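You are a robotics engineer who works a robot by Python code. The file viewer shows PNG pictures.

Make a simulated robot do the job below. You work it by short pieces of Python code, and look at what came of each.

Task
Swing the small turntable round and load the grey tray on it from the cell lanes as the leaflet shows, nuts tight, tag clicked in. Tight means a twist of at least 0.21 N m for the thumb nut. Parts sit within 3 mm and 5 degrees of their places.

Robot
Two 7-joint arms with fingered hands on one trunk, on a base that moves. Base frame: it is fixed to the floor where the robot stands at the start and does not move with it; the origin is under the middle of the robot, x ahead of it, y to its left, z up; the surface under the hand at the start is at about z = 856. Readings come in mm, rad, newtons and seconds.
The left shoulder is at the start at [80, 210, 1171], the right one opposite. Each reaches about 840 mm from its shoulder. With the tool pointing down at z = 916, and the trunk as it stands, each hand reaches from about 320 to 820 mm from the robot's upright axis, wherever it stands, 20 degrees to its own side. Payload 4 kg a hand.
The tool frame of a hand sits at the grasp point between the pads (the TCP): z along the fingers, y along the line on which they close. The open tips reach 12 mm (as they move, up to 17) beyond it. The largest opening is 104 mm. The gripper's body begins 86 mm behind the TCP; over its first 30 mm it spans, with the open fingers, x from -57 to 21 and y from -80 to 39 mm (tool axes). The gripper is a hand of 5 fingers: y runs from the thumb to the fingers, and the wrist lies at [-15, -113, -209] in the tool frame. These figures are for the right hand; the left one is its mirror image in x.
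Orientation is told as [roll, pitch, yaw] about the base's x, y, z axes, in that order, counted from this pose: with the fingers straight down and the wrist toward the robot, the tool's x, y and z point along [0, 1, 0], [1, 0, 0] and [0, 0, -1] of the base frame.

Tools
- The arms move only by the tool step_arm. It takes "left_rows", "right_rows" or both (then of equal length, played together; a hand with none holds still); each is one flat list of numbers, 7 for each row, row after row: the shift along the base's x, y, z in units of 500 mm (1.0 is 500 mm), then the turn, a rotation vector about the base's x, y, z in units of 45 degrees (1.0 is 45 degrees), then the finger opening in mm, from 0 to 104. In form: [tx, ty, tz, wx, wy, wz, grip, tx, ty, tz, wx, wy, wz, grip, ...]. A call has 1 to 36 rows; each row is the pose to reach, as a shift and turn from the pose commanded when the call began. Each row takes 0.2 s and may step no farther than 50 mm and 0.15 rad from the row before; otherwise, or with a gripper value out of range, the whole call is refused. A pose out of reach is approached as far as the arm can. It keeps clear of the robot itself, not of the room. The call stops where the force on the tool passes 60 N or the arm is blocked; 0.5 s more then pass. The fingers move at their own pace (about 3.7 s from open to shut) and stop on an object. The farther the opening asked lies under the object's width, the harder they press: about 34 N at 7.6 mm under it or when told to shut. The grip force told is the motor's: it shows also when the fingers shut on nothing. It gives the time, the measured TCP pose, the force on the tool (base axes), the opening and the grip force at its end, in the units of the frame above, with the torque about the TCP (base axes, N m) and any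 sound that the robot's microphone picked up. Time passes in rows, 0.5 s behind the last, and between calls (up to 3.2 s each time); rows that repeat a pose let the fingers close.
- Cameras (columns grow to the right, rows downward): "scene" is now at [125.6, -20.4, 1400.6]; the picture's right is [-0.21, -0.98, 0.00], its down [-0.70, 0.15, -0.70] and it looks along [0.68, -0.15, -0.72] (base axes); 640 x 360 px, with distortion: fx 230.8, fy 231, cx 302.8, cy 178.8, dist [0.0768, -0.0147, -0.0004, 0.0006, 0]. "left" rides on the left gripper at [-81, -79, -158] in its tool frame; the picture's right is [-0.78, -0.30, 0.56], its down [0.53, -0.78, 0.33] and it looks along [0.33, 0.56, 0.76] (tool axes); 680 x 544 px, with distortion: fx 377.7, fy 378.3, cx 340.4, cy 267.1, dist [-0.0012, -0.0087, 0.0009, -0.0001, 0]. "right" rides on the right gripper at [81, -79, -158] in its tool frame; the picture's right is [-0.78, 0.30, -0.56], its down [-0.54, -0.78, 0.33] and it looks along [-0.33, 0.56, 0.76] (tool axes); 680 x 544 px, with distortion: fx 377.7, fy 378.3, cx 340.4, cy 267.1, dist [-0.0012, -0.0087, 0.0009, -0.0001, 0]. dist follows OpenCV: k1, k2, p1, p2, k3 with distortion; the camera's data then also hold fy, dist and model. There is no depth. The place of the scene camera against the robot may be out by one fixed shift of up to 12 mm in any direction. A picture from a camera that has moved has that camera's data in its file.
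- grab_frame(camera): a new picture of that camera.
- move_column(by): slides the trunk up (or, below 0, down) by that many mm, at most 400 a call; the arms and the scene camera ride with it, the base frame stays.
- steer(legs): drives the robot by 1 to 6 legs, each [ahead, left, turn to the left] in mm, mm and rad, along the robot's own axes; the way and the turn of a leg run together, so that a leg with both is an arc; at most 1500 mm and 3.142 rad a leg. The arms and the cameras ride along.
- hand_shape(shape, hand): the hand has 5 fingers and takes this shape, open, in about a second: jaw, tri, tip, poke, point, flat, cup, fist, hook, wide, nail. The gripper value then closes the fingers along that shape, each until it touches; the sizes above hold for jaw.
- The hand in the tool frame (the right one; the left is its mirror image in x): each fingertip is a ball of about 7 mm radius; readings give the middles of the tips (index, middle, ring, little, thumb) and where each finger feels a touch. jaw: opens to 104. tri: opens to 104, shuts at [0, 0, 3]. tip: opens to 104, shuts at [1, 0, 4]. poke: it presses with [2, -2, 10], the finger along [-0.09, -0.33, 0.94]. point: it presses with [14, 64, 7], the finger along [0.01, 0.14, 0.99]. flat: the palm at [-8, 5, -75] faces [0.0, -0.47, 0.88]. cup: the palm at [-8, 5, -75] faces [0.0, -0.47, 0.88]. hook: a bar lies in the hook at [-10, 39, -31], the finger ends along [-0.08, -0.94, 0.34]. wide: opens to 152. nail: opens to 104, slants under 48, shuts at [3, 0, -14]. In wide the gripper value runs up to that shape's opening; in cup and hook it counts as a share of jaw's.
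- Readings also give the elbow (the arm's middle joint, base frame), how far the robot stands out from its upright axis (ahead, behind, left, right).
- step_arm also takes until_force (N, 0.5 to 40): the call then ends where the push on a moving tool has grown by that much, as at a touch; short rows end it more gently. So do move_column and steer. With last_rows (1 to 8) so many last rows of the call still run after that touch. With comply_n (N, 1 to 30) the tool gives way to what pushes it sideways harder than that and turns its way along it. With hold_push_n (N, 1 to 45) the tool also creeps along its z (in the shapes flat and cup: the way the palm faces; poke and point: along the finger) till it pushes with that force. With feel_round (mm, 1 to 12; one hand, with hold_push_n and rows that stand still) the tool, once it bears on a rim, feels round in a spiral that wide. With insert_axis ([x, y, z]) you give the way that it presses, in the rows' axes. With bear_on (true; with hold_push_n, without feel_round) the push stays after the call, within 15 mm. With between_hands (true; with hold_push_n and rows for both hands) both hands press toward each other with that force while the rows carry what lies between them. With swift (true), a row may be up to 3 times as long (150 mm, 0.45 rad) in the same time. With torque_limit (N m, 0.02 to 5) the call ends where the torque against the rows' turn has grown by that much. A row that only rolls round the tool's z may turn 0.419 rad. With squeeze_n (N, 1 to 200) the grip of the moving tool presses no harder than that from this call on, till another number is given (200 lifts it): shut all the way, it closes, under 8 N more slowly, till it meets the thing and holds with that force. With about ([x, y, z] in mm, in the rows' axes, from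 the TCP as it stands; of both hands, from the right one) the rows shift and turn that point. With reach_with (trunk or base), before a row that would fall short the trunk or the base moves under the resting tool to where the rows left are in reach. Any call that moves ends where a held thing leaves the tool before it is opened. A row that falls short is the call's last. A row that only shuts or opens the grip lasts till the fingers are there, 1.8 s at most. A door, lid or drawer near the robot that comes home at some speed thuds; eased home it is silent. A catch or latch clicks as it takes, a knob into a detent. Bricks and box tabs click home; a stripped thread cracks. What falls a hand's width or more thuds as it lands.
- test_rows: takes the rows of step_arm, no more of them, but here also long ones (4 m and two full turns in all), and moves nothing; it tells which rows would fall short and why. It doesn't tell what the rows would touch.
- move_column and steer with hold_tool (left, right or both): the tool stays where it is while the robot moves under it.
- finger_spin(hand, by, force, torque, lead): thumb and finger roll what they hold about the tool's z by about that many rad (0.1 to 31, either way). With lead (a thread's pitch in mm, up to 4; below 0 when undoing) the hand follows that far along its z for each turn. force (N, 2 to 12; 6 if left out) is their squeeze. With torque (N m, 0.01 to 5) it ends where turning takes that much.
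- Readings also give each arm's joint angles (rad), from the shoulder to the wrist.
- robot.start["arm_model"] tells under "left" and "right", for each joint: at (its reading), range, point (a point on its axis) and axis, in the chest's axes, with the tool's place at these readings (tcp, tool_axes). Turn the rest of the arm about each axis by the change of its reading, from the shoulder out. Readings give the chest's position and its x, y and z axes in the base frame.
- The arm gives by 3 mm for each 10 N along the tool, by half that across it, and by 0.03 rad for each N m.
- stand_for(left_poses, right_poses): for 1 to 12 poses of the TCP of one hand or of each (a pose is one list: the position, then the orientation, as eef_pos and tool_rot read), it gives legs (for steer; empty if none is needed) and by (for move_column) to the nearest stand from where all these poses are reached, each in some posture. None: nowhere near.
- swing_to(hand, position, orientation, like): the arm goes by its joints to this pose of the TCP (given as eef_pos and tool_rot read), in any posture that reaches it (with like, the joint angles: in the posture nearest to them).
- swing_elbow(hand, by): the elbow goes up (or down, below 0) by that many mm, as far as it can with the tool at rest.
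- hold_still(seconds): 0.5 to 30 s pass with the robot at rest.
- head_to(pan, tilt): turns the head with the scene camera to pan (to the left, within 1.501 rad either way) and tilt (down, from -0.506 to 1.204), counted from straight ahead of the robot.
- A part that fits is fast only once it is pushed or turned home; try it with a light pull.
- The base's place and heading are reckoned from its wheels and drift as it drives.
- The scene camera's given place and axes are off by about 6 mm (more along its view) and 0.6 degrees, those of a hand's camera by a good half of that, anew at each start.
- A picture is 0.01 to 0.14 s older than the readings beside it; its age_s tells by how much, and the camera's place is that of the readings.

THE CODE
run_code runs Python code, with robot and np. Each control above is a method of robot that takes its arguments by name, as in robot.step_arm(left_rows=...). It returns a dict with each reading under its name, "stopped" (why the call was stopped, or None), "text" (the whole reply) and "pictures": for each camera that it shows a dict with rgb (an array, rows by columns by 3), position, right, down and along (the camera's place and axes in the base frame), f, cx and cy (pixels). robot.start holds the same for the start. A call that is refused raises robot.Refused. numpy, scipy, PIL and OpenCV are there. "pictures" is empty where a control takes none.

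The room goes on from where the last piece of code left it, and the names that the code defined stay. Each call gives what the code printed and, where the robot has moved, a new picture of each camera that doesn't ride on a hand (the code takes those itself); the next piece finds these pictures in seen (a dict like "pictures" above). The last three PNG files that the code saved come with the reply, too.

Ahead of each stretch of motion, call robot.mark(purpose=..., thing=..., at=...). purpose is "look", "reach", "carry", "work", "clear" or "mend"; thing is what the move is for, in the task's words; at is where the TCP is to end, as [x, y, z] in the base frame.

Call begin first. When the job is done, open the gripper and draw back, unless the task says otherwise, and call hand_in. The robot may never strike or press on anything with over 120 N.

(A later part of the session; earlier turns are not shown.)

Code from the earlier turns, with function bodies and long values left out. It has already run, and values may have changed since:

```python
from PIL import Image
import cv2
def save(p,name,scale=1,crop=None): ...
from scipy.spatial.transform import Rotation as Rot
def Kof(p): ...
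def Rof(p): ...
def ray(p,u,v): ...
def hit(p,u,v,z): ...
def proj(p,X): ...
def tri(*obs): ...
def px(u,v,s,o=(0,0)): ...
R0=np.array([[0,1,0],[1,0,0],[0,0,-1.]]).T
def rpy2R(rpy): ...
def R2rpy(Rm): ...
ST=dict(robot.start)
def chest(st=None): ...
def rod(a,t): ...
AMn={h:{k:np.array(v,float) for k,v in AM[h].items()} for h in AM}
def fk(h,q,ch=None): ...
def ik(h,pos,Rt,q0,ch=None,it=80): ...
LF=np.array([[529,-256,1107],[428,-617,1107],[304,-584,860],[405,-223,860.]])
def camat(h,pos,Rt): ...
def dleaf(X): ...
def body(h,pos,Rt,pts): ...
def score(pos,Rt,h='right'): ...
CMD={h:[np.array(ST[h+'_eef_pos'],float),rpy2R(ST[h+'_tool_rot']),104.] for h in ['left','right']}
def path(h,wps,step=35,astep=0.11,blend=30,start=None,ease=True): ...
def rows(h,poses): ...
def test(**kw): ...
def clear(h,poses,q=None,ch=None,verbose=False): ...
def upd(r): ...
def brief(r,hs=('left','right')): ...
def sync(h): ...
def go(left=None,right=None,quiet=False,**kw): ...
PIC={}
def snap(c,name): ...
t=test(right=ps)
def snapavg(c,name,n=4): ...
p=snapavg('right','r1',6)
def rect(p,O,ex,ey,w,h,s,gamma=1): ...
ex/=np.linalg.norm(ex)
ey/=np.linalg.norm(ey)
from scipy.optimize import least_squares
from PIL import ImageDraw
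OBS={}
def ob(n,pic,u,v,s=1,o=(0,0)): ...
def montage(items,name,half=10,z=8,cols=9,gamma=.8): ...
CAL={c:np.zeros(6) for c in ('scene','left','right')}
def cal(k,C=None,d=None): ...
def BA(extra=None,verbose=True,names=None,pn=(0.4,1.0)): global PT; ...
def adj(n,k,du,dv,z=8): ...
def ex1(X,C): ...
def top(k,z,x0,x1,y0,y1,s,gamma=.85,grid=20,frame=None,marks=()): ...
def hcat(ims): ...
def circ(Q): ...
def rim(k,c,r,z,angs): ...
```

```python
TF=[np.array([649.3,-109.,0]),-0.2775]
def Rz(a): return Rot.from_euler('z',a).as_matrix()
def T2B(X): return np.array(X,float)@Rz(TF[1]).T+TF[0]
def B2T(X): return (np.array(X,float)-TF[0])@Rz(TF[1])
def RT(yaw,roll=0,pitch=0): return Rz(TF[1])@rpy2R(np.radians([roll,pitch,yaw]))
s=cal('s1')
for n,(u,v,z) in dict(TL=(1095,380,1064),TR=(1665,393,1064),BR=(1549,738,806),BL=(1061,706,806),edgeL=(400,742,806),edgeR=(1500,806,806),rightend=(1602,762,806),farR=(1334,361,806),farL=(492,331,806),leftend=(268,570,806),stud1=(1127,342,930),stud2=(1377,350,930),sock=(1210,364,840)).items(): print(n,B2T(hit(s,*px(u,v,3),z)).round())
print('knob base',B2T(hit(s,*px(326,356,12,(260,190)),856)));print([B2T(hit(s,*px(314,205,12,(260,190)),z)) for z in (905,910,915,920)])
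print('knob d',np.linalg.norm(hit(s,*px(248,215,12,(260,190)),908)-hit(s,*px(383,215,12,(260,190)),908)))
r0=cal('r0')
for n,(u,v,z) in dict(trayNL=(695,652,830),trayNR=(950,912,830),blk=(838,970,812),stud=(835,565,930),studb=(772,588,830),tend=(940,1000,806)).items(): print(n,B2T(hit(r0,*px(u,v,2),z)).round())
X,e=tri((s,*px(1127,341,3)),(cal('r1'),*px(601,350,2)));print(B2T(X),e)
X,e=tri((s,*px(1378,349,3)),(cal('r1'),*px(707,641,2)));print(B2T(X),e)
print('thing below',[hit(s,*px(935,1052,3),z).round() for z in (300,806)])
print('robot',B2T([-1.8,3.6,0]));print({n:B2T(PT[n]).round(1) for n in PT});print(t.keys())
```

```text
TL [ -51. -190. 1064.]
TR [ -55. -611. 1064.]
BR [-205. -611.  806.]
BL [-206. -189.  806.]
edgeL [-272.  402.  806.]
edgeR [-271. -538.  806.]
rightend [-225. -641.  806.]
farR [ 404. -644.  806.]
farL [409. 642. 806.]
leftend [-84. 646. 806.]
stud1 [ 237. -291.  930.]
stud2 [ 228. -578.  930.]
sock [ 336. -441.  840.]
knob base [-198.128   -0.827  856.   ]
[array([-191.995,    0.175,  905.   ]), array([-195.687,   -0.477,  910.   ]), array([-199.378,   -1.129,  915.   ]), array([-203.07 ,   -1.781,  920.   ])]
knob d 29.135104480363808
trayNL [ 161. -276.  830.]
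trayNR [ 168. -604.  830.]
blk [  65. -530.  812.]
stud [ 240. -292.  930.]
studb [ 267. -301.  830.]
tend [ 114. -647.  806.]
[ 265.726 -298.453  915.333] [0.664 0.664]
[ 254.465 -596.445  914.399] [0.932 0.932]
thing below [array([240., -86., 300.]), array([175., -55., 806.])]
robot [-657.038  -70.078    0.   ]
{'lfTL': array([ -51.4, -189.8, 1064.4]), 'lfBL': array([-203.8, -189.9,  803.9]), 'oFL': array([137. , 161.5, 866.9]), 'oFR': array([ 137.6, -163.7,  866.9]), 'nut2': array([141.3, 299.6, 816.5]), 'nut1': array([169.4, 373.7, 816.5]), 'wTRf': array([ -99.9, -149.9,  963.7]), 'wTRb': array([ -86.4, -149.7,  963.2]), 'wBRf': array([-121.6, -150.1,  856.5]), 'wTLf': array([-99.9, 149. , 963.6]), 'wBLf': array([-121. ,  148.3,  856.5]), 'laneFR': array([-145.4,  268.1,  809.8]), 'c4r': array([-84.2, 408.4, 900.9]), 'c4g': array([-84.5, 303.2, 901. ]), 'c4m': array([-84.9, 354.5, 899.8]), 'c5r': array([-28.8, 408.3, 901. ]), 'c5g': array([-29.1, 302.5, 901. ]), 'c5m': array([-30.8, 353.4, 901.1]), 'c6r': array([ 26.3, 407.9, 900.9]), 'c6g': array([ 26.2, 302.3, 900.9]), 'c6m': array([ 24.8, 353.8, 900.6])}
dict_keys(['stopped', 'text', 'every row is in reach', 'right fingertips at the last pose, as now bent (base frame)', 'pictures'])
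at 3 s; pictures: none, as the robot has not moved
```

```python
LFT=np.array([[-52,-190,1064],[-54,-611,1064],[-205,-611,806],[-205,-190,806.]])
LF=T2B(LFT)
def ik(h,pos,Rt,q0,ch=None,it=60):
    q=np.array(q0,float); lo,hi=AMn[h]['range'].T
    for k in range(it):
        p,Rm,pts,axs=fk(h,q,ch)
        e=np.r_[(pos-p)/300,Rot.from_matrix(Rt@Rm.T).as_rotvec()]
        if np.linalg.norm(e)<1e-3 and k>3: break
        J=np.vstack([np.cross(axs,p-pts).T/300,axs.T])
        en=e*min(1,0.3/(np.linalg.norm(e)+1e-9));free=np.ones(7)
        g=(np.clip(lo+.3-q,0,None)-np.clip(q-hi+.3,0,None))*(.5 if k<3 else 0)
        for _ in range(3):
            Jf=J*free;Jp=Jf.T@np.linalg.inv(Jf@Jf.T+1e-3*np.eye(6));dq=Jp@en+(np.eye(7)-Jp@Jf)@(g*free)
            bad=((q<=lo+1e-6)&(dq<0))|((q>=hi-1e-6)&(dq>0))
            if not bad.any(): break
            free[bad]=0
        q=np.clip(q+dq,lo,hi)
    return q,np.linalg.norm(e),pts
def chT(bx,by,hd,dz): return (T2B([bx,by,1169+dz])+Rz(TF[1]+np.radians(hd))@[5,-5,0],Rz(TF[1]+np.radians(hd)))
def evalp(h,poses,q,ch,show=False):
    cl=[];er=[];mg=[];lo,hi=AMn[h]['range'].T
    for p,Rm,*_ in poses:
        q,e,pts=ik(h,p,Rm,q,ch);b,r=body(h,p,Rm,pts);d=dleaf(b)-r;cl.append(d.min());er.append(e);mg.append(np.minimum(q-lo,hi-q).min())
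        if show: print(B2T(p).round(),'cl',round(d.min()),d.argmin(),'e',round(e,3),q.round(2),'elb',B2T(pts[3]).round(),'wr',B2T(pts[5]).round())
    return min(cl),max(er),min(mg),q
def knobpose(a,psi0,tot,lean,z=899,rad=198):
    ar=np.radians(a);u=np.array([-np.cos(ar),-np.sin(ar),0]);tg=np.cross([0,0,1],u)
    Rm=Rz(TF[1])@Rot.from_rotvec(-tg*np.radians(lean)).as_matrix()@rpy2R([0,0,np.radians(psi0+tot*a/180)])
    return T2B(u*rad+[0,0,z]),Rm
qn={'right':np.array([.6,1.2,-.6,1.5,.8,-1.5,.4]),'left':np.array([.6,1.2,-.6,1.5,.8,-1.5,.4])}
res=[]
for by in (-18,60):
  for dz in (100,200,280):
    ch=chT(-474,by,15.9,dz)
    for psi0 in (-90,-60,-30):
      for tot in (180,120):
        for lean in (15,28):
            p0,R0_=knobpose(0,psi0,tot,lean)
            pre=path('right',[(p0+[0,0,60],R0_)],start=[ch[0]+ch[1]@[315,-440,-20],CMD['right'][1],70],step=70,astep=.25)
            q=evalp('right',pre,ST['right_joint angles'],ch)[3]
            c,e,m,q=evalp('right',[knobpose(a,psi0,tot,lean) for a in range(0,181,10)],q,ch);res.append((round(c),round(e,3),round(m,2),by,dz,psi0,tot,lean))
for x in sorted(res,reverse=True):
    if x[1]<.01 and x[0]>0: print([float(v) for v in x])
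```

```text
at 3 s; pictures: none, as the robot has not moved
```

```python
for x in sorted(res,reverse=True)[:12]: print([float(v) for v in x])
ch=chT(-474,-18,15.9,200)
p0,R0_=knobpose(0,-90,180,28)
pre=path('right',[(p0+[0,0,60],R0_)],start=[ch[0]+ch[1]@[315,-440,-20],CMD['right'][1],70],step=70,astep=.25)
q=evalp('right',pre,ST['right_joint angles'],ch,True)[3]
evalp('right',[knobpose(a,-90,180,28) for a in range(0,181,15)],q,ch,True)
```

```text
[-1.0, 0.0, 0.12, -18.0, 100.0, -60.0, 120.0, 28.0]
[-1.0, 0.0, 0.05, -18.0, 200.0, -60.0, 120.0, 28.0]
[-1.0, 0.0, 0.04, -18.0, 280.0, -60.0, 120.0, 28.0]
[-1.0, 0.0, 0.01, 60.0, 280.0, -60.0, 120.0, 28.0]
[-2.0, 0.0, 0.01, 60.0, 200.0, -60.0, 120.0, 28.0]
[-3.0, 0.0, 0.07, 60.0, 100.0, -60.0, 120.0, 28.0]
[-11.0, 0.0, 0.08, -18.0, 100.0, -90.0, 180.0, 28.0]
[-11.0, 0.0, 0.03, 60.0, 100.0, -90.0, 180.0, 28.0]
[-11.0, 0.0, 0.02, -18.0, 280.0, -90.0, 180.0, 28.0]
[-11.0, 0.0, 0.02, -18.0, 200.0, -90.0, 180.0, 28.0]
[-11.0, 0.0, 0.01, 60.0, 280.0, -90.0, 180.0, 28.0]
[-11.0, 0.0, 0.01, 60.0, 200.0, -90.0, 180.0, 28.0]
[ -53. -338. 1327.] cl 247 20 e 0.0 [ 1.71  1.23 -0.53  2.26  1.36 -1.82 -0.06] elb [-309. -478. 1253.] wr [-217. -333. 1500.]
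[ -70. -299. 1284.] cl 213 20 e 0.0 [ 1.65  1.31 -0.75  2.48  1.17 -1.9   0.42] elb [-294. -486. 1279.] wr [-224. -257. 1462.]
[ -87. -259. 1241.] cl 170 17 e 0.011 [ 1.41  1.64 -1.15  2.57  1.11 -1.97  1.18] elb [-227. -482. 1383.] wr [-219. -184. 1425.]
[-104. -219. 1197.] cl 124 17 e 0.0 [ 0.94  1.96 -1.61  2.5   1.3  -1.93  1.97] elb [-130. -388. 1484.] wr [-214. -117. 1383.]
[-121. -179. 1154.] cl 82 17 e 0.0 [ 0.53  1.95 -1.91  2.32  1.5  -1.88  2.41] elb [ -74. -289. 1487.] wr [-199.  -57. 1343.]
[-138. -139. 1111.] cl 53 17 e 0.0 [ 0.29  1.84 -2.06  2.11  1.64 -1.81  2.64] elb [ -51. -225. 1459.] wr [-181.   -4. 1302.]
[-155. -100. 1067.] cl 57 17 e 0.0 [ 0.15  1.71 -2.13  1.89  1.76 -1.75  2.78] elb [ -42. -182. 1424.] wr [-160.   41. 1260.]
[-172.  -60. 1024.] cl 80 17 e 0.0 [ 0.06  1.58 -2.17  1.67  1.86 -1.69  2.88] elb [ -41. -153. 1385.] wr [-140.   76. 1217.]
[-189.  -20.  981.] cl 111 17 e 0.0 [-0.02  1.46 -2.19  1.45  1.97 -1.61  2.95] elb [ -46. -129. 1349.] wr [-121.  103. 1173.]
[-198.    0.  959.] cl 127 16 e 0.0 [-0.07  1.42 -2.22  1.34  2.05 -1.55  2.97] elb [ -51. -115. 1336.] wr [-113.  114. 1151.]
[-198.    0.  899.] cl 113 16 e 0.0 [-0.14  1.29 -2.3   1.18  2.03 -1.47  2.9 ] elb [ -64.  -97. 1300.] wr [-113.  114. 1091.]
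[-191.  -51.  899.] cl 59 17 e 0.0 [-0.09  1.32 -2.38  1.35  1.87 -1.44  2.81] elb [ -58. -108. 1311.] wr [-139.   80. 1091.]
[-171.  -99.  899.] cl 7 17 e 0.0 [-0.02  1.34 -2.44  1.49  1.64 -1.44  2.73] elb [ -51. -129. 1315.] wr [-155.   42. 1091.]
[-140. -140.  899.] cl -14 16 e 0.0 [ 0.09  1.34 -2.51  1.61  1.38 -1.45  2.61] elb [ -44. -158. 1318.] wr [-160.    0. 1091.]
[ -99. -171.  899.] cl -2 15 e 0.0 [ 0.25  1.33 -2.54  1.68  1.07 -1.47  2.44] elb [ -41. -204. 1316.] wr [-155.  -41. 1091.]
[ -51. -191.  899.] cl 0 14 e 0.0 [ 0.44  1.32 -2.55  1.71  0.73 -1.46  2.18] elb [ -48. -262. 1312.] wr [-139.  -80. 1091.]
[   0. -198.  899.] cl 6 13 e 0.0 [ 0.6   1.33 -2.54  1.69  0.46 -1.33  1.91] elb [ -61. -307. 1314.] wr [-114. -113. 1091.]
[  51. -191.  899.] cl 2 13 e 0.0 [ 0.7   1.35 -2.52  1.62  0.27 -1.11  1.68] elb [ -71. -333. 1320.] wr [ -80. -139. 1091.]
[  99. -171.  899.] cl -7 12 e 0.0 [ 0.74  1.35 -2.47  1.51  0.15 -0.85  1.47] elb [ -78. -347. 1319.] wr [ -42. -155. 1091.]
[ 140. -140.  899.] cl 13 12 e 0.0 [ 0.73  1.34 -2.42  1.37  0.08 -0.57  1.29] elb [ -77. -343. 1317.] wr [  -0. -160. 1091.]
[171. -99. 899.] cl 47 11 e 0.0 [ 0.66  1.33 -2.38  1.2   0.03 -0.29  1.17] elb [ -68. -324. 1314.] wr [  41. -155. 1091.]
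[191. -51. 899.] cl 76 11 e 0.0 [ 0.56  1.31 -2.34  1.01 -0.05 -0.    1.1 ] elb [ -59. -297. 1305.] wr [  80. -139. 1091.]
[198.  -0. 899.] cl 94 10 e 0.0 [ 0.44  1.26 -2.26  0.8  -0.14  0.28  1.  ] elb [ -54. -265. 1289.] wr [ 113. -113. 1091.]
at 3 s; pictures: none, as the robot has not moved
```

```python
def wallpose(a,z=948,yo=0,psi0=-180):
    return T2B(Rz(np.radians(a))@[-93,yo,0]+[0,0,z]),RT(psi0+a)
def emu(h,poses,ch):
    c0,R_0=chest();M=Rz(ST['robot x, y, heading'][2])@ch[1].T
    return [(c0+M@(p-ch[0]),M@Rm,g) for p,Rm,g in poses]
def tst(h,poses,ch=None,n=36):
    poses=[(p[0],p[1],p[2] if len(p)>2 else 50.) for p in poses]
    if ch is not None: poses=emu(h,poses,ch)
    if len(poses)>n: poses=[poses[i] for i in np.linspace(0,len(poses)-1,n).round().astype(int)]
    try: r=robot.test_rows(**{h+'_rows':rows(h,poses)});return ' | '.join(l for l in r['text'].split('\n') if 'fingertips' not in l)
    except robot.Refused as e: return 'REFUSED '+str(e)
for b in [(-474,-18,15.9,200),(-474,-18,15.9,280),(-480,-18,0,150),(-480,-18,0,220),(-480,-18,0,280),(-480,80,0,220),(-480,80,15.9,250)]:
    ch=chT(*b);p0,R0_=wallpose(0);st=[ch[0]+ch[1]@[581,191,-40],ch[1]@R0,104]
    pre=path('left',[((st[0]+p0)/2+[0,0,40],RT(-85)),(p0+[0,0,60],R0_),(p0,)],start=st,step=70,astep=.25)
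    arc=[wallpose(a) for a in range(0,181,15)]
    c,e,m,q=evalp('left',pre,ST['left_joint angles'],ch);c2,e2,m2,q2=evalp('left',arc,q,ch)
    print(b,np.round([c,e,m,c2,e2,m2],2),q.round(2),q2.round(2));print('   ',tst('left',pre+arc,ch)[:500])
```

```text
(-474, -18, 15.9, 200) [130.04   0.     0.03  25.99   0.     0.25] [-0.39  1.13 -1.48  0.6   1.67 -1.76 -2.43] [-0.16  1.11 -1.62  0.95  0.59 -0.94  1.19]
    left hand would fall short: row 14, 15, 16, 17, 18, 19 (row 14: joint 7 at its end (1 is at the shoulder); short by 2.0 mm and 0.297 rad; another posture of the arm reaches the last pose; with reach_with the robot looks for a place from which the rows are in reach)
(-474, -18, 15.9, 280) [130.04   0.     0.03  25.99   0.     0.08] [-0.64  1.04 -1.29  0.13  1.51 -1.66 -2.7 ] [-0.29  0.93 -1.45  0.67  0.42 -0.76  1.14]
    left hand would fall short: row 14, 15, 16, 17, 18, 19 (row 14: joint 7 at its end (1 is at the shoulder); short by 3.0 mm and 0.436 rad; another posture of the arm reaches the last pose; with reach_with the robot looks for a place from which the rows are in reach)
(-480, -18, 0, 150) [130.04   0.     0.03  25.99   0.     0.26] [ 0.13  1.17 -1.56  1.09  1.75 -1.76 -2.15] [ 0.3   1.09 -1.57  1.34  0.5  -1.18  1.21]
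    every row is in reach
(-480, -18, 0, 220) [130.04   0.     0.03  25.99   0.     0.29] [ 0.07  1.   -1.49  0.92  1.56 -1.72 -2.27] [ 0.22  0.75 -1.25  1.18  0.17 -1.1   1.  ]
    every row is in reach
(-480, -18, 0, 280) [130.04   0.     0.03  25.99   0.     0.34] [-0.04  0.89 -1.37  0.7   1.42 -1.66 -2.42] [ 0.09  0.61 -1.02  1.    0.   -0.93  0.94]
    every row is in reach
(-480, 80, 0, 220) [130.04   0.     0.03  25.99   0.     0.3 ] [-0.33  1.04 -1.25  0.56  1.51 -1.71 -2.3 ] [-0.14  0.87 -1.19  0.92  0.21 -1.1   1.18]
    every row is in reach
(-480, 80, 15.9, 250) [130.04   0.08   0.    25.99   0.08   0.  ] [-0.84  1.13 -1.17  0.03  1.5  -1.65 -2.6 ] [-0.66  1.12 -1.72  0.35  0.87 -0.73  1.2 ]
    left hand would fall short: row 14, 15, 16, 17, 18, 19, 20, 21, 22, 23, 24 (row 14: joint 4, 7 at its end (1 is at the shoulder); short by 7.0 mm and 0.977 rad; another posture of the arm reaches the last pose; with reach_with the robot looks for a place from which the rows are in reach)
at 3 s; pictures: scene
```

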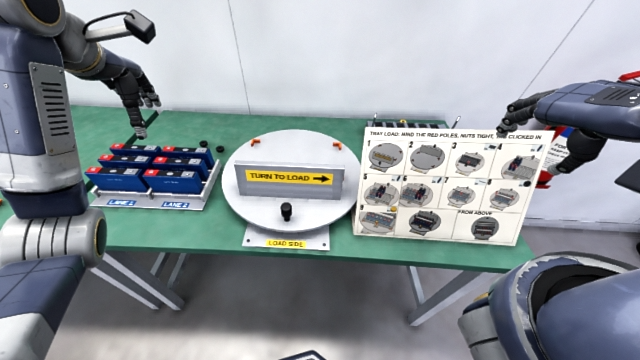

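```python
robot.mark(purpose='reach',thing='small turntable',at=[float(v) for v in wallpose(0)[0]])
r=robot.move_column(by=180);upd(r);print(r['stopped'])
r=robot.steer(legs=[[179,0,-0.278]]);upd(r);brief(r)
sync('left');sync('right')
for c,n in (('scene','s2'),('left','l2'),('right','r2')): snapavg(c,n,3)
save(PIC['s2'],'s.png',3);save(PIC['l2'],'l.png',2);save(PIC['r2'],'r.png',2)
```

```text
None
t: 8.2 | left_eef_pos: [798.8, -10.0, 1308.5] | left_tool_rot: [0.002, 0.006, -0.284] | left_wrist_force: [-0.4, 0.6, -0.4] | left_ft_torque: [0.01, -0.01, -0.01] | left_width: 103.4 | left_grip_force: 0.1 | left_shape: jaw | left_joint angles: [0.237, 1.306, -0.353, 1.443, 0.393, -2.014, 0.276] | left_elbow: [603.7, 143.0, 1251.9] | right_eef_pos: [368.1, -538.8, 1328.8] | right_tool_rot: [-0.419, -0.2, -0.034] | right_wrist_force: [0.2, 0.4, 0.7] | right_ft_torque: [-0.03, 0.01, 0.01] | right_width: 70.6 | right_grip_force: 0.0 | right_shape: jaw | right_joint angles: [1.751, 1.262, -0.492, 2.122, 1.487, -1.763, -0.246] | right_elbow: [66.8, -493.2, 1244.6] | robot x, y, heading: [184.4, -24.3, -0.285] | chest position: [186.1, -28.8, 1350.4]
at 8 s; pictures: scene, s.png, l.png, r.png
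```

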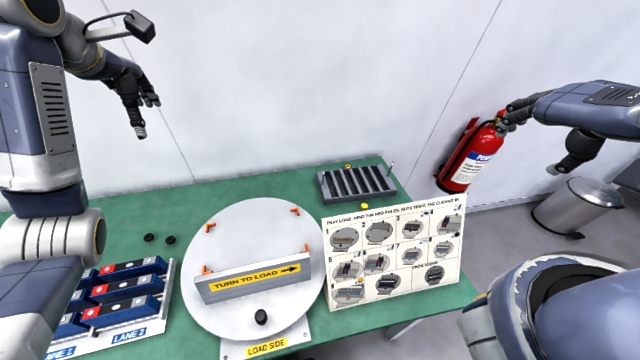

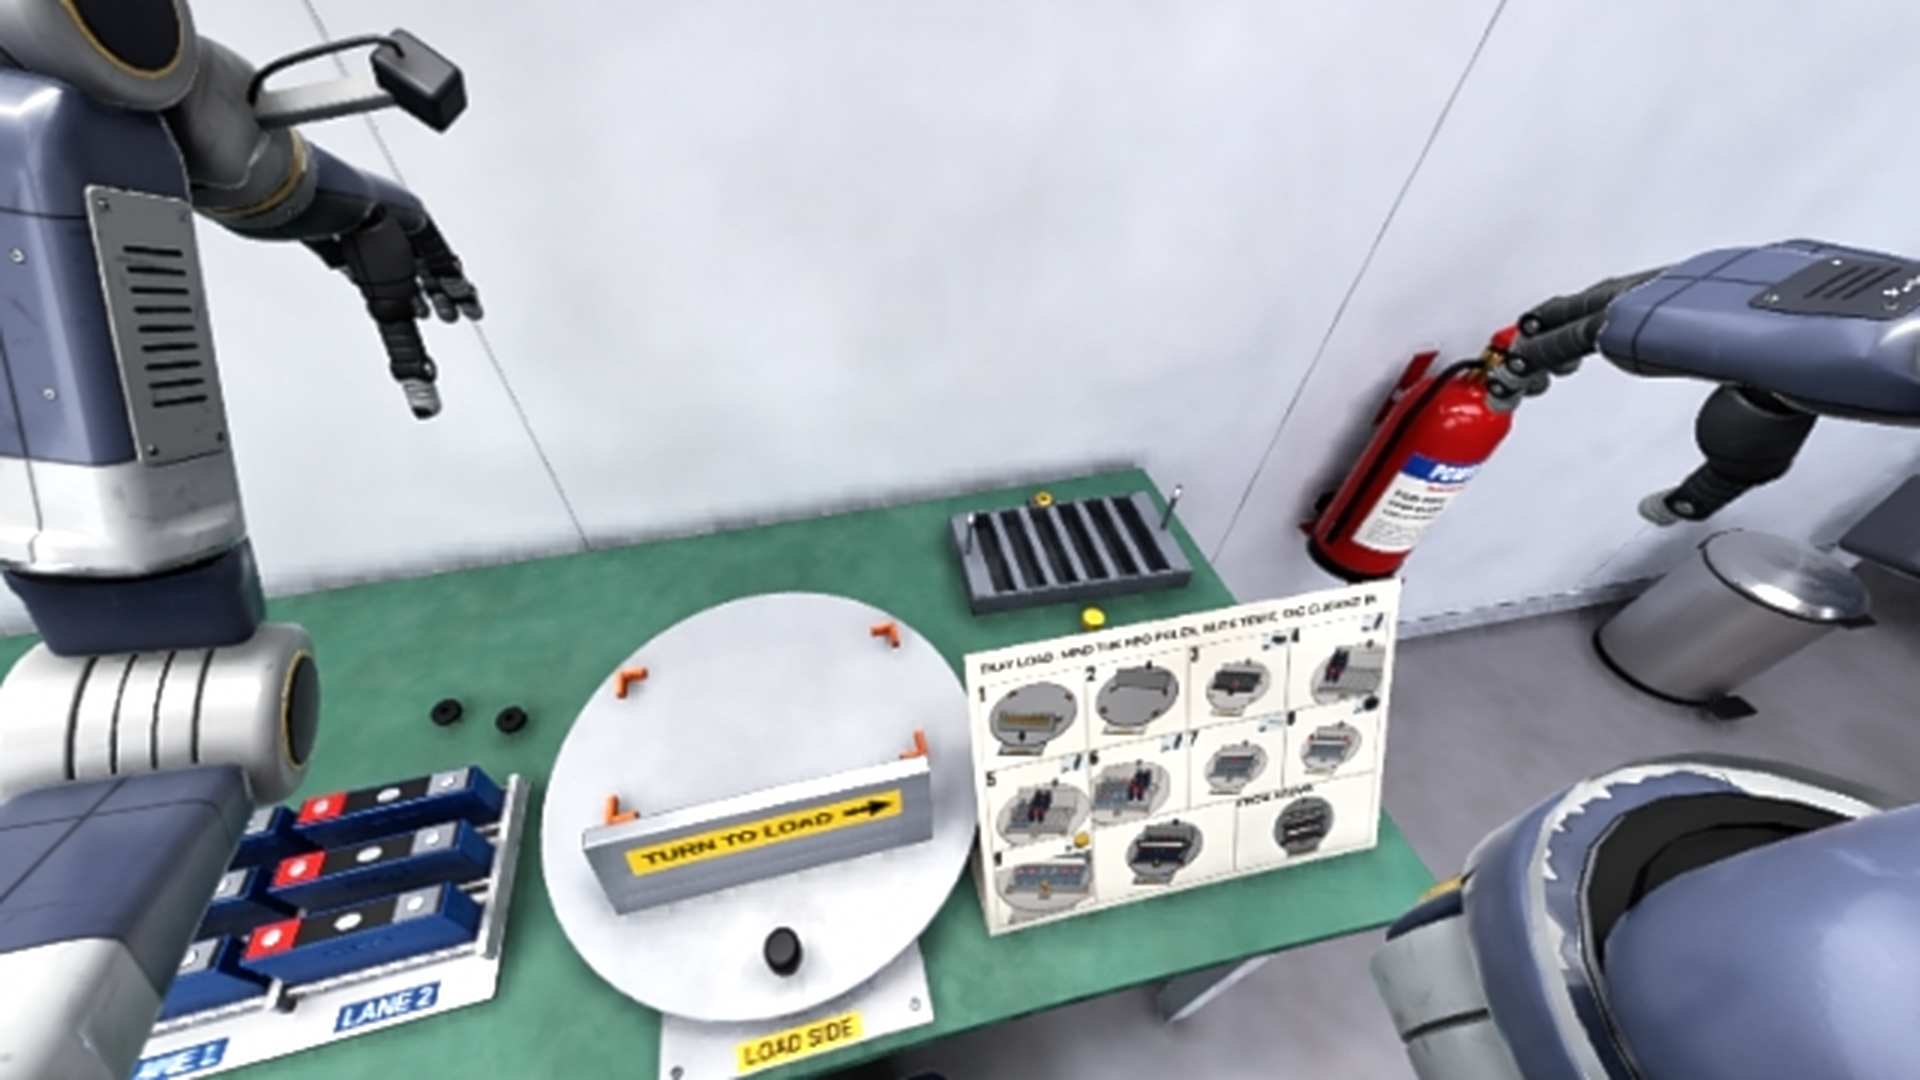

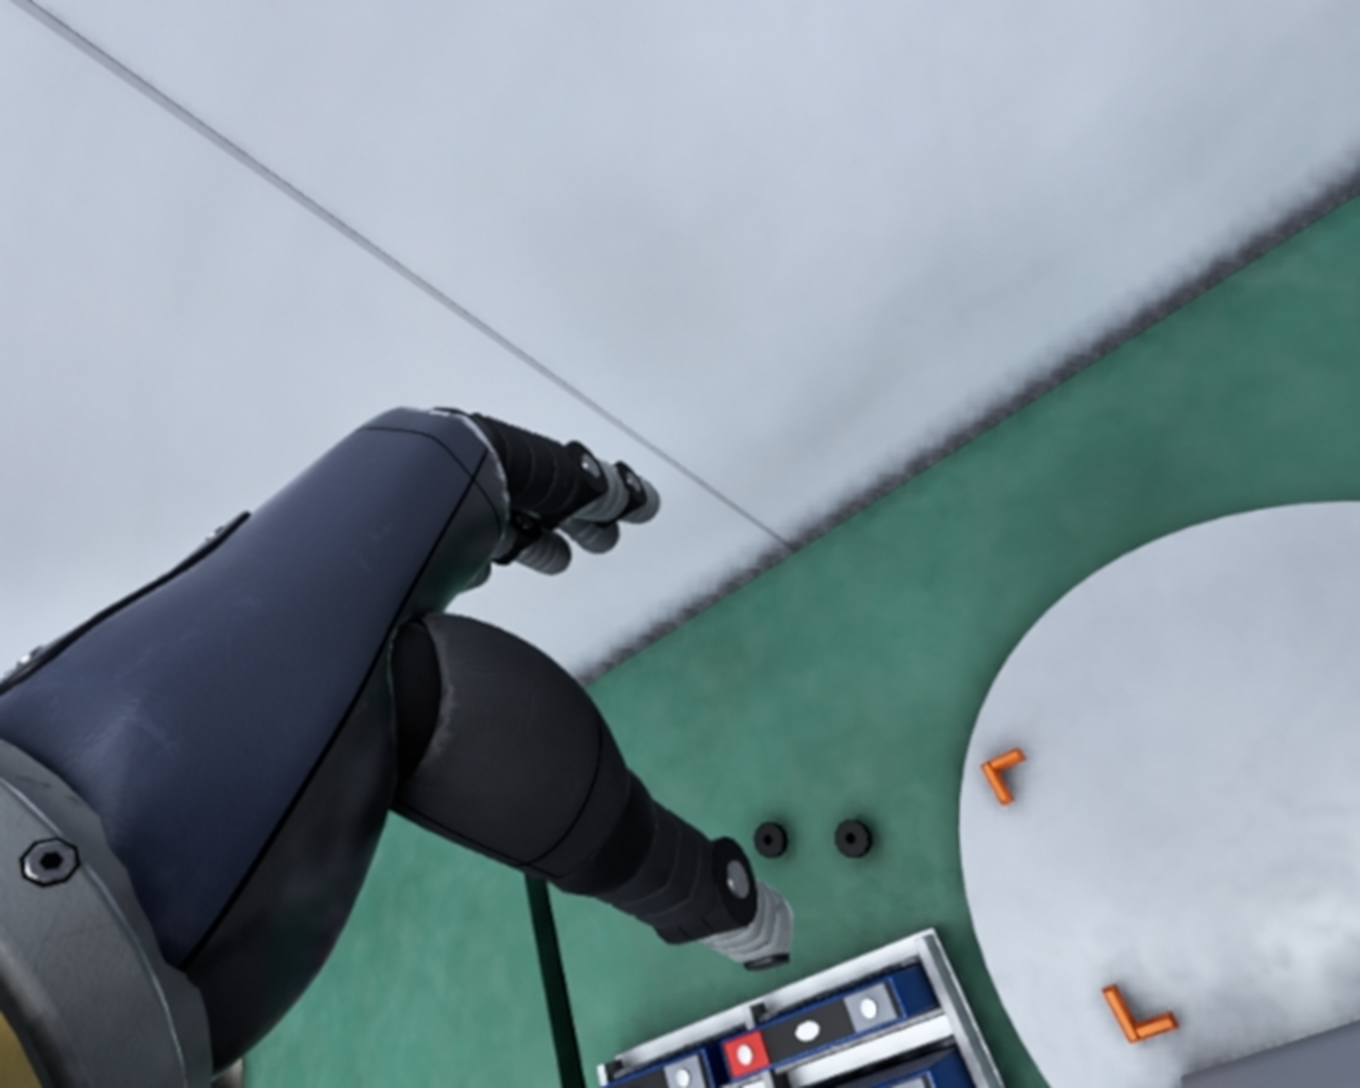

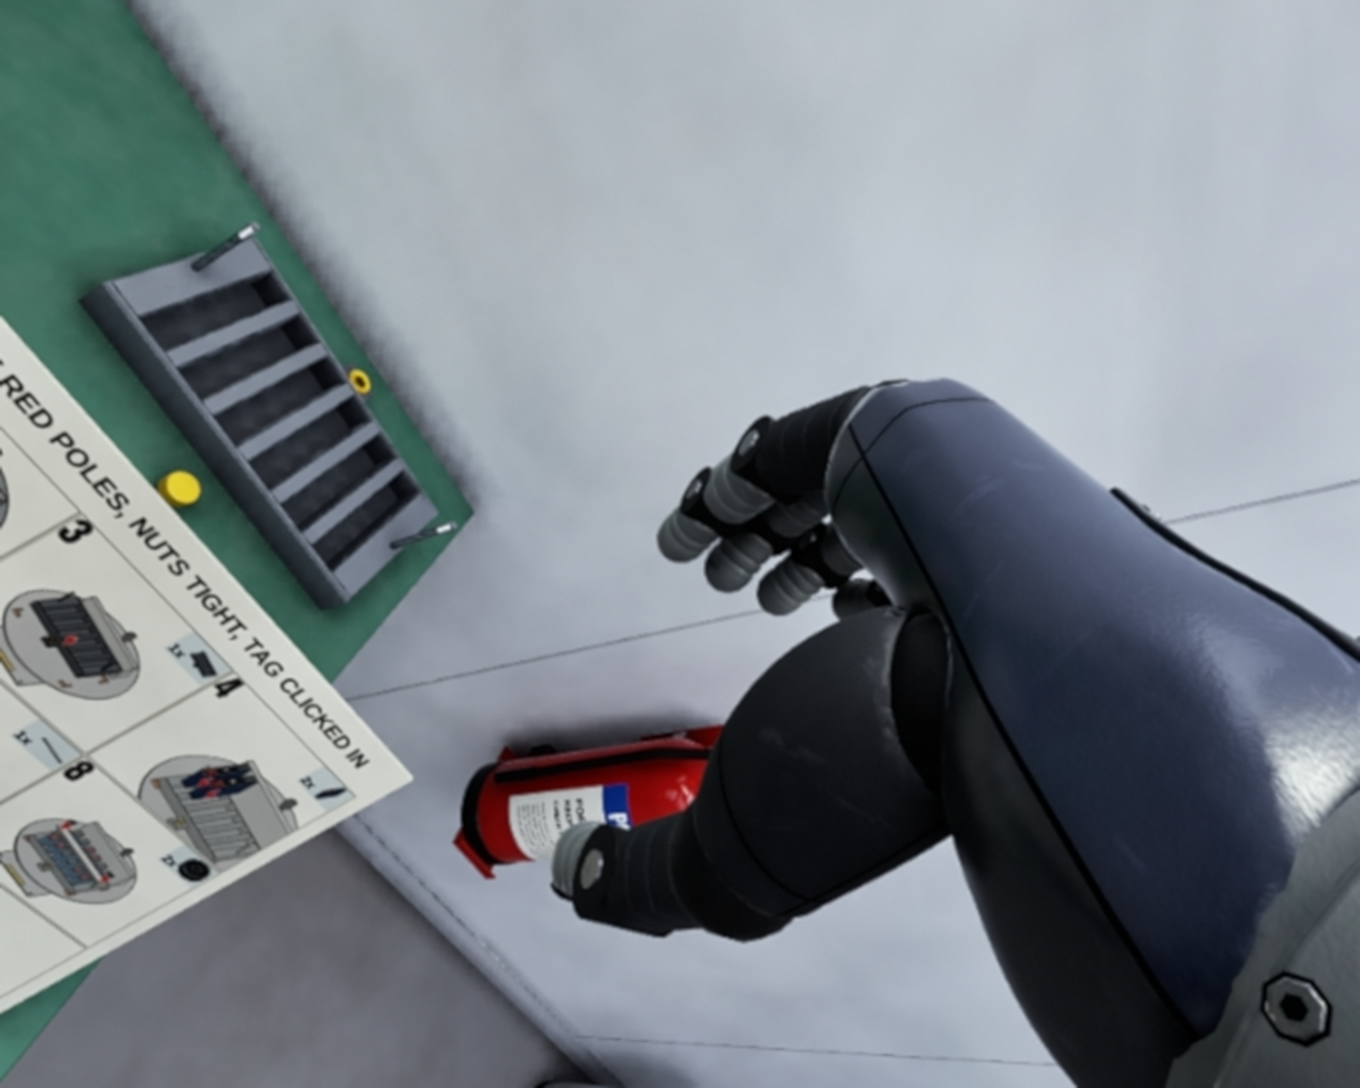

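```python
STN={0:np.array([649.3,-109.,-0.2775]),1:np.array([649.3,-109.,-0.2775])};CUR=[1]
for k in PIC: PIC[k]['stn']=1 if k[1]=='2' else 0
_snap=snap
def snap(c,name):
    p=_snap(c,name);p['stn']=CUR[0];return p
def setTF():
    global LF
    s=STN[CUR[0]];TF[0]=np.r_[s[:2],0];TF[1]=s[2];LF=T2B(LFT)
def newstn():
    n=max(STN)+1;STN[n]=STN[CUR[0]].copy();CUR[0]=n;setTF()
def cal(k,C=None,d=None,S=None):
    p=PIC[k] if isinstance(k,str) else k;e=(C or CAL)[p['cam']]
    if d is None: d=p.get('d',np.zeros(6))
    if 'M' not in p: U,_,Vt=np.linalg.svd(Rof(p));p['M']=U@Vt
    e=e+d;q=dict(p);M=p['M'];s=(S or STN)[p['stn']];c,sn=np.cos(s[2]),np.sin(s[2]);Q=np.array([[c,sn,0],[-sn,c,0],[0,0,1]])
    q['position']=Q@(p['position']+M@e[:3]-[s[0],s[1],0]);M=Q@M@cv2.Rodrigues(e[3:]/1000)[0];q['right'],q['down'],q['along']=M.T;return q
def BA(extra=None,verbose=True,names=None,pn=(0.4,1.0)):
    global PT
    names=names or [n for n in OBS if len(OBS[n])>1];pics=sorted({k for n in names for k in OBS[n]});sts=[s for s in STN if s]
    X0=[tri(*[(cal(k),*uv) for k,uv in OBS[n].items()])[0] for n in names]
    x0=np.r_[CAL['scene'],CAL['left'],CAL['right'],np.zeros(6*len(pics)),np.ravel([STN[s]*[1,1,1000] for s in sts]),np.ravel(X0)];o1=18+6*len(pics);o=o1+3*len(sts)
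    idx={k:([i for i,n in enumerate(names) if k in OBS[n]],np.array([OBS[n][k] for n in names if k in OBS[n]])) for k in pics}
    def un(x):
        S={0:STN[0]};S.update({s:x[o1+3*i:o1+3*i+3]/[1,1,1000] for i,s in enumerate(sts)});return {'scene':x[:6],'left':x[6:12],'right':x[12:18]},S,x[o:].reshape(-1,3)
    def f(x,rep=False):
        C,S,X=un(x);r=[x[:6]/[9,9,11,8,8,8],x[6:12]/[2,2,3,4,4,4],x[12:18]/[2,2,3,4,4,4]]+[(S[s]-S[s-1])/[20,20,.03] for s in sts]
        for j,k in enumerate(pics):
            d=x[18+6*j:24+6*j];r.append(d/np.repeat(pn,3));e=proj(cal(k,C,d,S),X[idx[k][0]])-idx[k][1];r.append(e.ravel()/.5)
            if rep: print(k,len(e),'rms',np.sqrt((e**2).mean()).round(2),d.round(1),[(names[i],ee.round(1)) for i,ee in zip(idx[k][0],e) if np.abs(ee).max()>1.2])
        if extra: r.append(np.array(extra(dict(zip(names,X)),C)))
        return np.concatenate(r)
    x=least_squares(f,x0,loss='soft_l1',f_scale=2,max_nfev=12,diff_step=None).x;C,S,X=un(x);CAL.update(C);STN.update(S);setTF()
    for j,k in enumerate(pics): PIC[k]['d']=x[18+6*j:24+6*j]
    PT=dict(zip(names,X));f(x,True);print({k:v.round(1) for k,v in CAL.items()},STN)
    if verbose: print('; '.join('%s %s'%(n,PT[n].round(1)) for n in PT))
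def obs(k,s,d,o=(0,0)):
    for n,(u,v) in d.items(): ob(n,k,u,v,s,o)
obs('s2',3,dict(lfTL=(964,655),lfTR=(1403,577),lfBL=(991,934),lfBR=(1377,845),oFL=(621,674),oFR=(893,626),nut1=(445,711),nut2=(511,718),wTRf=(930,768),wTLf=(584,845),wBLf=(618,913),wBRf=(932,838),laneFR=(494,998),c4r=(272,938),c4g=(416,903),c4m=(347,921),c5r=(297,868),c5g=(432,839),c5m=(368,854),c6r=(321,806),c6g=(448,780),c6m=(387,794),stud1=(972,515),stud2=(1180,487),sock=(1043,497),tag=(1093,616),tabFR=(1141,469)))
obs('s1',3,dict(lfTR=(1665,393),lfBR=(1549,738),stud1=(1127,341),stud2=(1378,349),tabFR=(1334,361),lfTL=(1094,380),lfBL=(1060,706),nut1=(609,429),nut2=(659,444),c4r=(452,518),wTLf=(703,493),wTRf=(1033,507)))
obs('r1',2,dict(stud1=(601,350),stud2=(707,641)))
obs('r2',2,dict(lfTR=(413,777),stud1=(254,229),stud2=(454,526),sock=(360,381),tag=(183,486),tabFR=(473,513)))
obs('l2',2,dict(oFL=(987,767),oNL=(1135,1035),nut1=(769,838),nut2=(852,837),c6r=(745,1055),c6m=(806,1030),c6g=(868,1008),laneBR=(934,928)))
obs('l0',2,dict(oNL=(1122,526),laneBR=(905,467)))
def mont(ks,name='a.png',**kw): montage([(n,k,OBS[n][k]) for k in ks for n in OBS if k in OBS[n]],name,**kw)
mont(['s2','r2','l2'])
BA(ex1)
```

```text
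l0 17 rms 0.38 [ 0.1  0.  -0.2 -0.3  0.4  0.4] [('laneBR', array([1.8, 0. ]))]
l2 8 rms 1.16 [-0.  -0.1  0.1  0.3 -0.7 -0.3] [('laneBR', array([-4.4,  0.3]))]
r0 8 rms 0.3 [-0.2 -0.   0.1 -0.2 -0.2  0.1] []
r1 6 rms 0.34 [ 0.  -0.1  0.   0.3 -0.1 -0. ] []
r2 6 rms 0.2 [ 0.1  0.1 -0.1  0.1  0.4  0.2] []
s0 20 rms 0.26 [-0.   0.1 -0.1 -0.2 -0.2 -0. ] []
s1 12 rms 0.31 [ 0.1 -0.1  0.1  0.1  0.3  0.2] []
s2 27 rms 0.34 [-0.   0.1 -0.1 -0.1 -0.1 -0.1] []
{'scene': array([  3. ,  19.1, -12.3, -13.2,   5.2,   3.6]), 'left': array([ 0.7, -1. , -3.9,  0.3, -3.6,  1.3]), 'right': array([-0.7, -0.8,  5.8,  3. ,  1.6,  6.6])} {0: array([ 649.3  , -109.   ,   -0.278]), 1: array([ 654.387, -113.879,   -0.282])}
lfTL [ -52.2 -189.6 1064.8]; lfBL [-204.  -189.   804.1]; oFL [136.8 161.9 867.8]; oFR [ 136.  -163.1  867.8]; nut2 [141.7 300.  817. ]; nut1 [170.2 373.9 816.9]; wTRf [-100.4 -149.5  964.1]; wTRb [ -87.  -149.3  963.7]; wBRf [-122.1 -149.3  857. ]; wTLf [-99.3 149.2 964. ]; wBLf [-120.6  148.9  857.1]; laneFR [-145.   268.9  809. ]; c4r [-84.6 408.  903.4]; c4g [-84.9 303.1 903.5]; c4m [-85.2 354.4 902.1]; c5r [-29.3 408.  903.6]; c5g [-29.8 302.6 903.6]; c5m [-31.3 353.2 903.7]; c6r [ 25.7 407.9 903.6]; c6g [ 25.6 302.9 903.5]; c6m [ 26.5 355.9 899.9]; lfTR [ -56.3 -608.  1066. ]; lfBR [-205.5 -610.6  804.6]; stud1 [ 252.4 -298.   921.2]; stud2 [ 241.2 -590.1  919.6]; sock [ 351.1 -447.3  826.7]; tag [ 124.  -435.1  819.4]; tabFR [ 408.6 -648.7  798.4]; oNL [-36.8 162.4 861.2]; laneBR [ 59.5 270.  825.2]
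at 8 s; pictures: a.png
```

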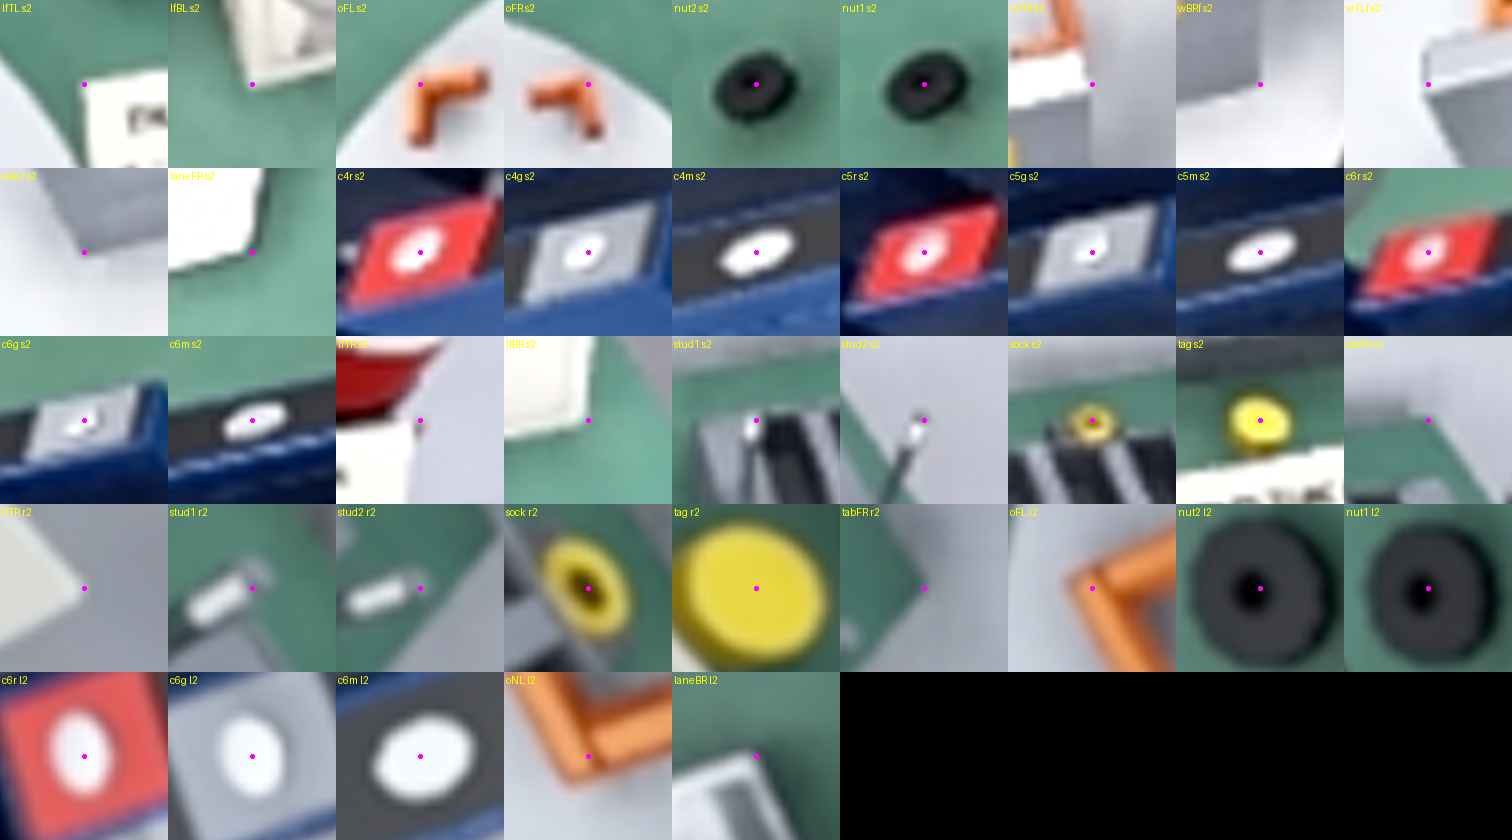

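```python
del OBS['laneBR']
adj('nut2','l2',-9,3);adj('nut1','l2',-7,4);adj('c6r','l2',-2,-3);adj('c6m','l2',4,2);adj('tag','r2',-1,3);adj('wTRf','s2',-6,4);adj('wTLf','s2',-5,8);adj('laneFR','s2',-4,-2);adj('c6m','s2',3,1);adj('lfTR','s2',-2,0)
BA(ex1,verbose=False)
def mark(p,t,at): robot.mark(purpose=p,thing=t,at=[float(v) for v in at])
p0,R0_=wallpose(0,946,12)
ps=path('left',[(T2B([10,85,1150]),RT(-90),76),(p0+[0,0,55],R0_,52)],astep=.13)
print(evalp('left',ps,ST['left_joint angles'],chest()))
print(tst('left',ps[::2]+[wallpose(a,946,12) for a in range(0,181,10)]))
```

```text
l0 16 rms 0.19 [ 0.   0.  -0.2 -0.2  0.1  0.3] []
l2 7 rms 0.22 [-0.  -0.1  0.1  0.3 -0.3 -0.2] []
r0 8 rms 0.27 [-0.1 -0.   0.1 -0.2 -0.2  0.1] []
r1 6 rms 0.35 [ 0.  -0.1  0.   0.2 -0.1 -0. ] []
r2 6 rms 0.18 [ 0.1  0.1 -0.1  0.2  0.3  0.2] []
s0 20 rms 0.26 [-0.   0.1 -0.  -0.2 -0.1 -0.1] []
s1 12 rms 0.31 [ 0.1 -0.1  0.1  0.2  0.3  0.2] []
s2 27 rms 0.3 [-0.   0.  -0.1 -0.1 -0.2 -0.1] []
{'scene': array([  3.6,  18.4, -11.9, -14. ,   4.7,   3.2]), 'left': array([ 0.7, -0.7, -3.6,  1.2, -2.6,  1.3]), 'right': array([-0.4, -0.9,  6.3,  3. ,  1.3,  6.3])} {0: array([ 649.3  , -109.   ,   -0.278]), 1: array([ 654.21 , -113.526,   -0.283])}
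(np.float64(146.97395656703023), np.float64(2.8736498570092715e-07), np.float64(0.02901650156490798), array([ 0.266,  1.236, -1.625,  1.216,  1.81 , -1.771, -2.147]))
every row is in reach
at 8 s; pictures: scene
```

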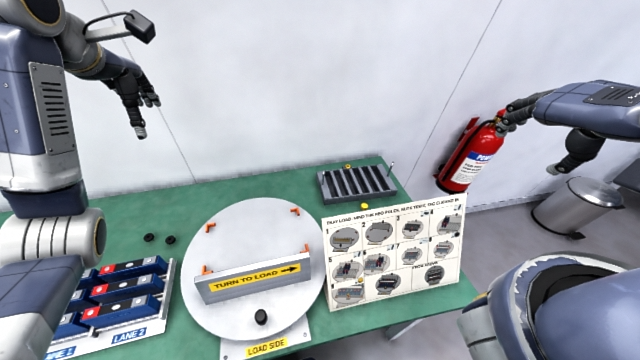

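```python
def rows(h,poses):
    p0,Rm0,_=CMD[h];out=[];last=np.zeros(3)
    for p,Rm,g in poses:
        w=Rot.from_matrix(Rm@Rm0.T).as_rotvec();n=np.linalg.norm(w)
        if n>1e-6:
            w2=w*(n-2*np.pi)/n
            if np.linalg.norm(w2-last)<np.linalg.norm(w-last): w=w2
        last=w;out+=list((p-p0)/500)+list(w/(np.pi/4))+[g]
    return [float(x) for x in out]
def where(h): 
    print(h,'T pos',B2T(ST[h+'_eef_pos']).round(1),'rpy',np.degrees(R2rpy(Rz(-TF[1])@rpy2R(ST[h+'_tool_rot']))).round(1),'F',(np.array(ST[h+'_wrist_force'])@Rz(TF[1])).round(1),'Tq',(np.array(ST[h+'_ft_torque'])@Rz(TF[1])).round(2),'w',ST[h+'_width'],'gf',ST[h+'_grip_force'],'tips',ST[h+'_fingertips'])
mark('reach','small turntable',p0)
r=go(left=ps);where('left')
save(snapavg('left','l3',3),'l.png',2)
```

```text
t: 14.5 | left_eef_pos: [563.5, -75.0, 1002.4] | left_tool_rot: [-0.006, -0.007, 2.863] | left_wrist_force: [0.2, 0.3, -0.9] | left_ft_torque: [0.01, 0.0, 0.01] | left_width: 51.5 | left_grip_force: 0.1 | left_shape: jaw | left_joint angles: [0.279, 1.196, -1.566, 1.248, 1.759, -1.817, -2.11] | left_elbow: [597.2, 171.6, 1239.5] | left joints allow a turn about the tool's z of: [1.222, -3.665] | robot x, y, heading: [184.4, -24.3, -0.285] | chest position: [184.2, -29.3, 1349.3]
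left T pos [ -97.9   11.7 1002.4] rpy [  -0.3   -0.4 -179.8] F [ 0.1  0.3 -0.9] Tq [0.01 0.   0.01] w 51.5 gf 0.1 tips [[-6.1, 32.9, 3.6], [10.1, 32.5, 4.5], [27.1, 34.3, -0.3], [42.4, 35.9, -11.7], [-0.8, -33.6, 3.1]]
at 15 s; pictures: scene, l.png
```

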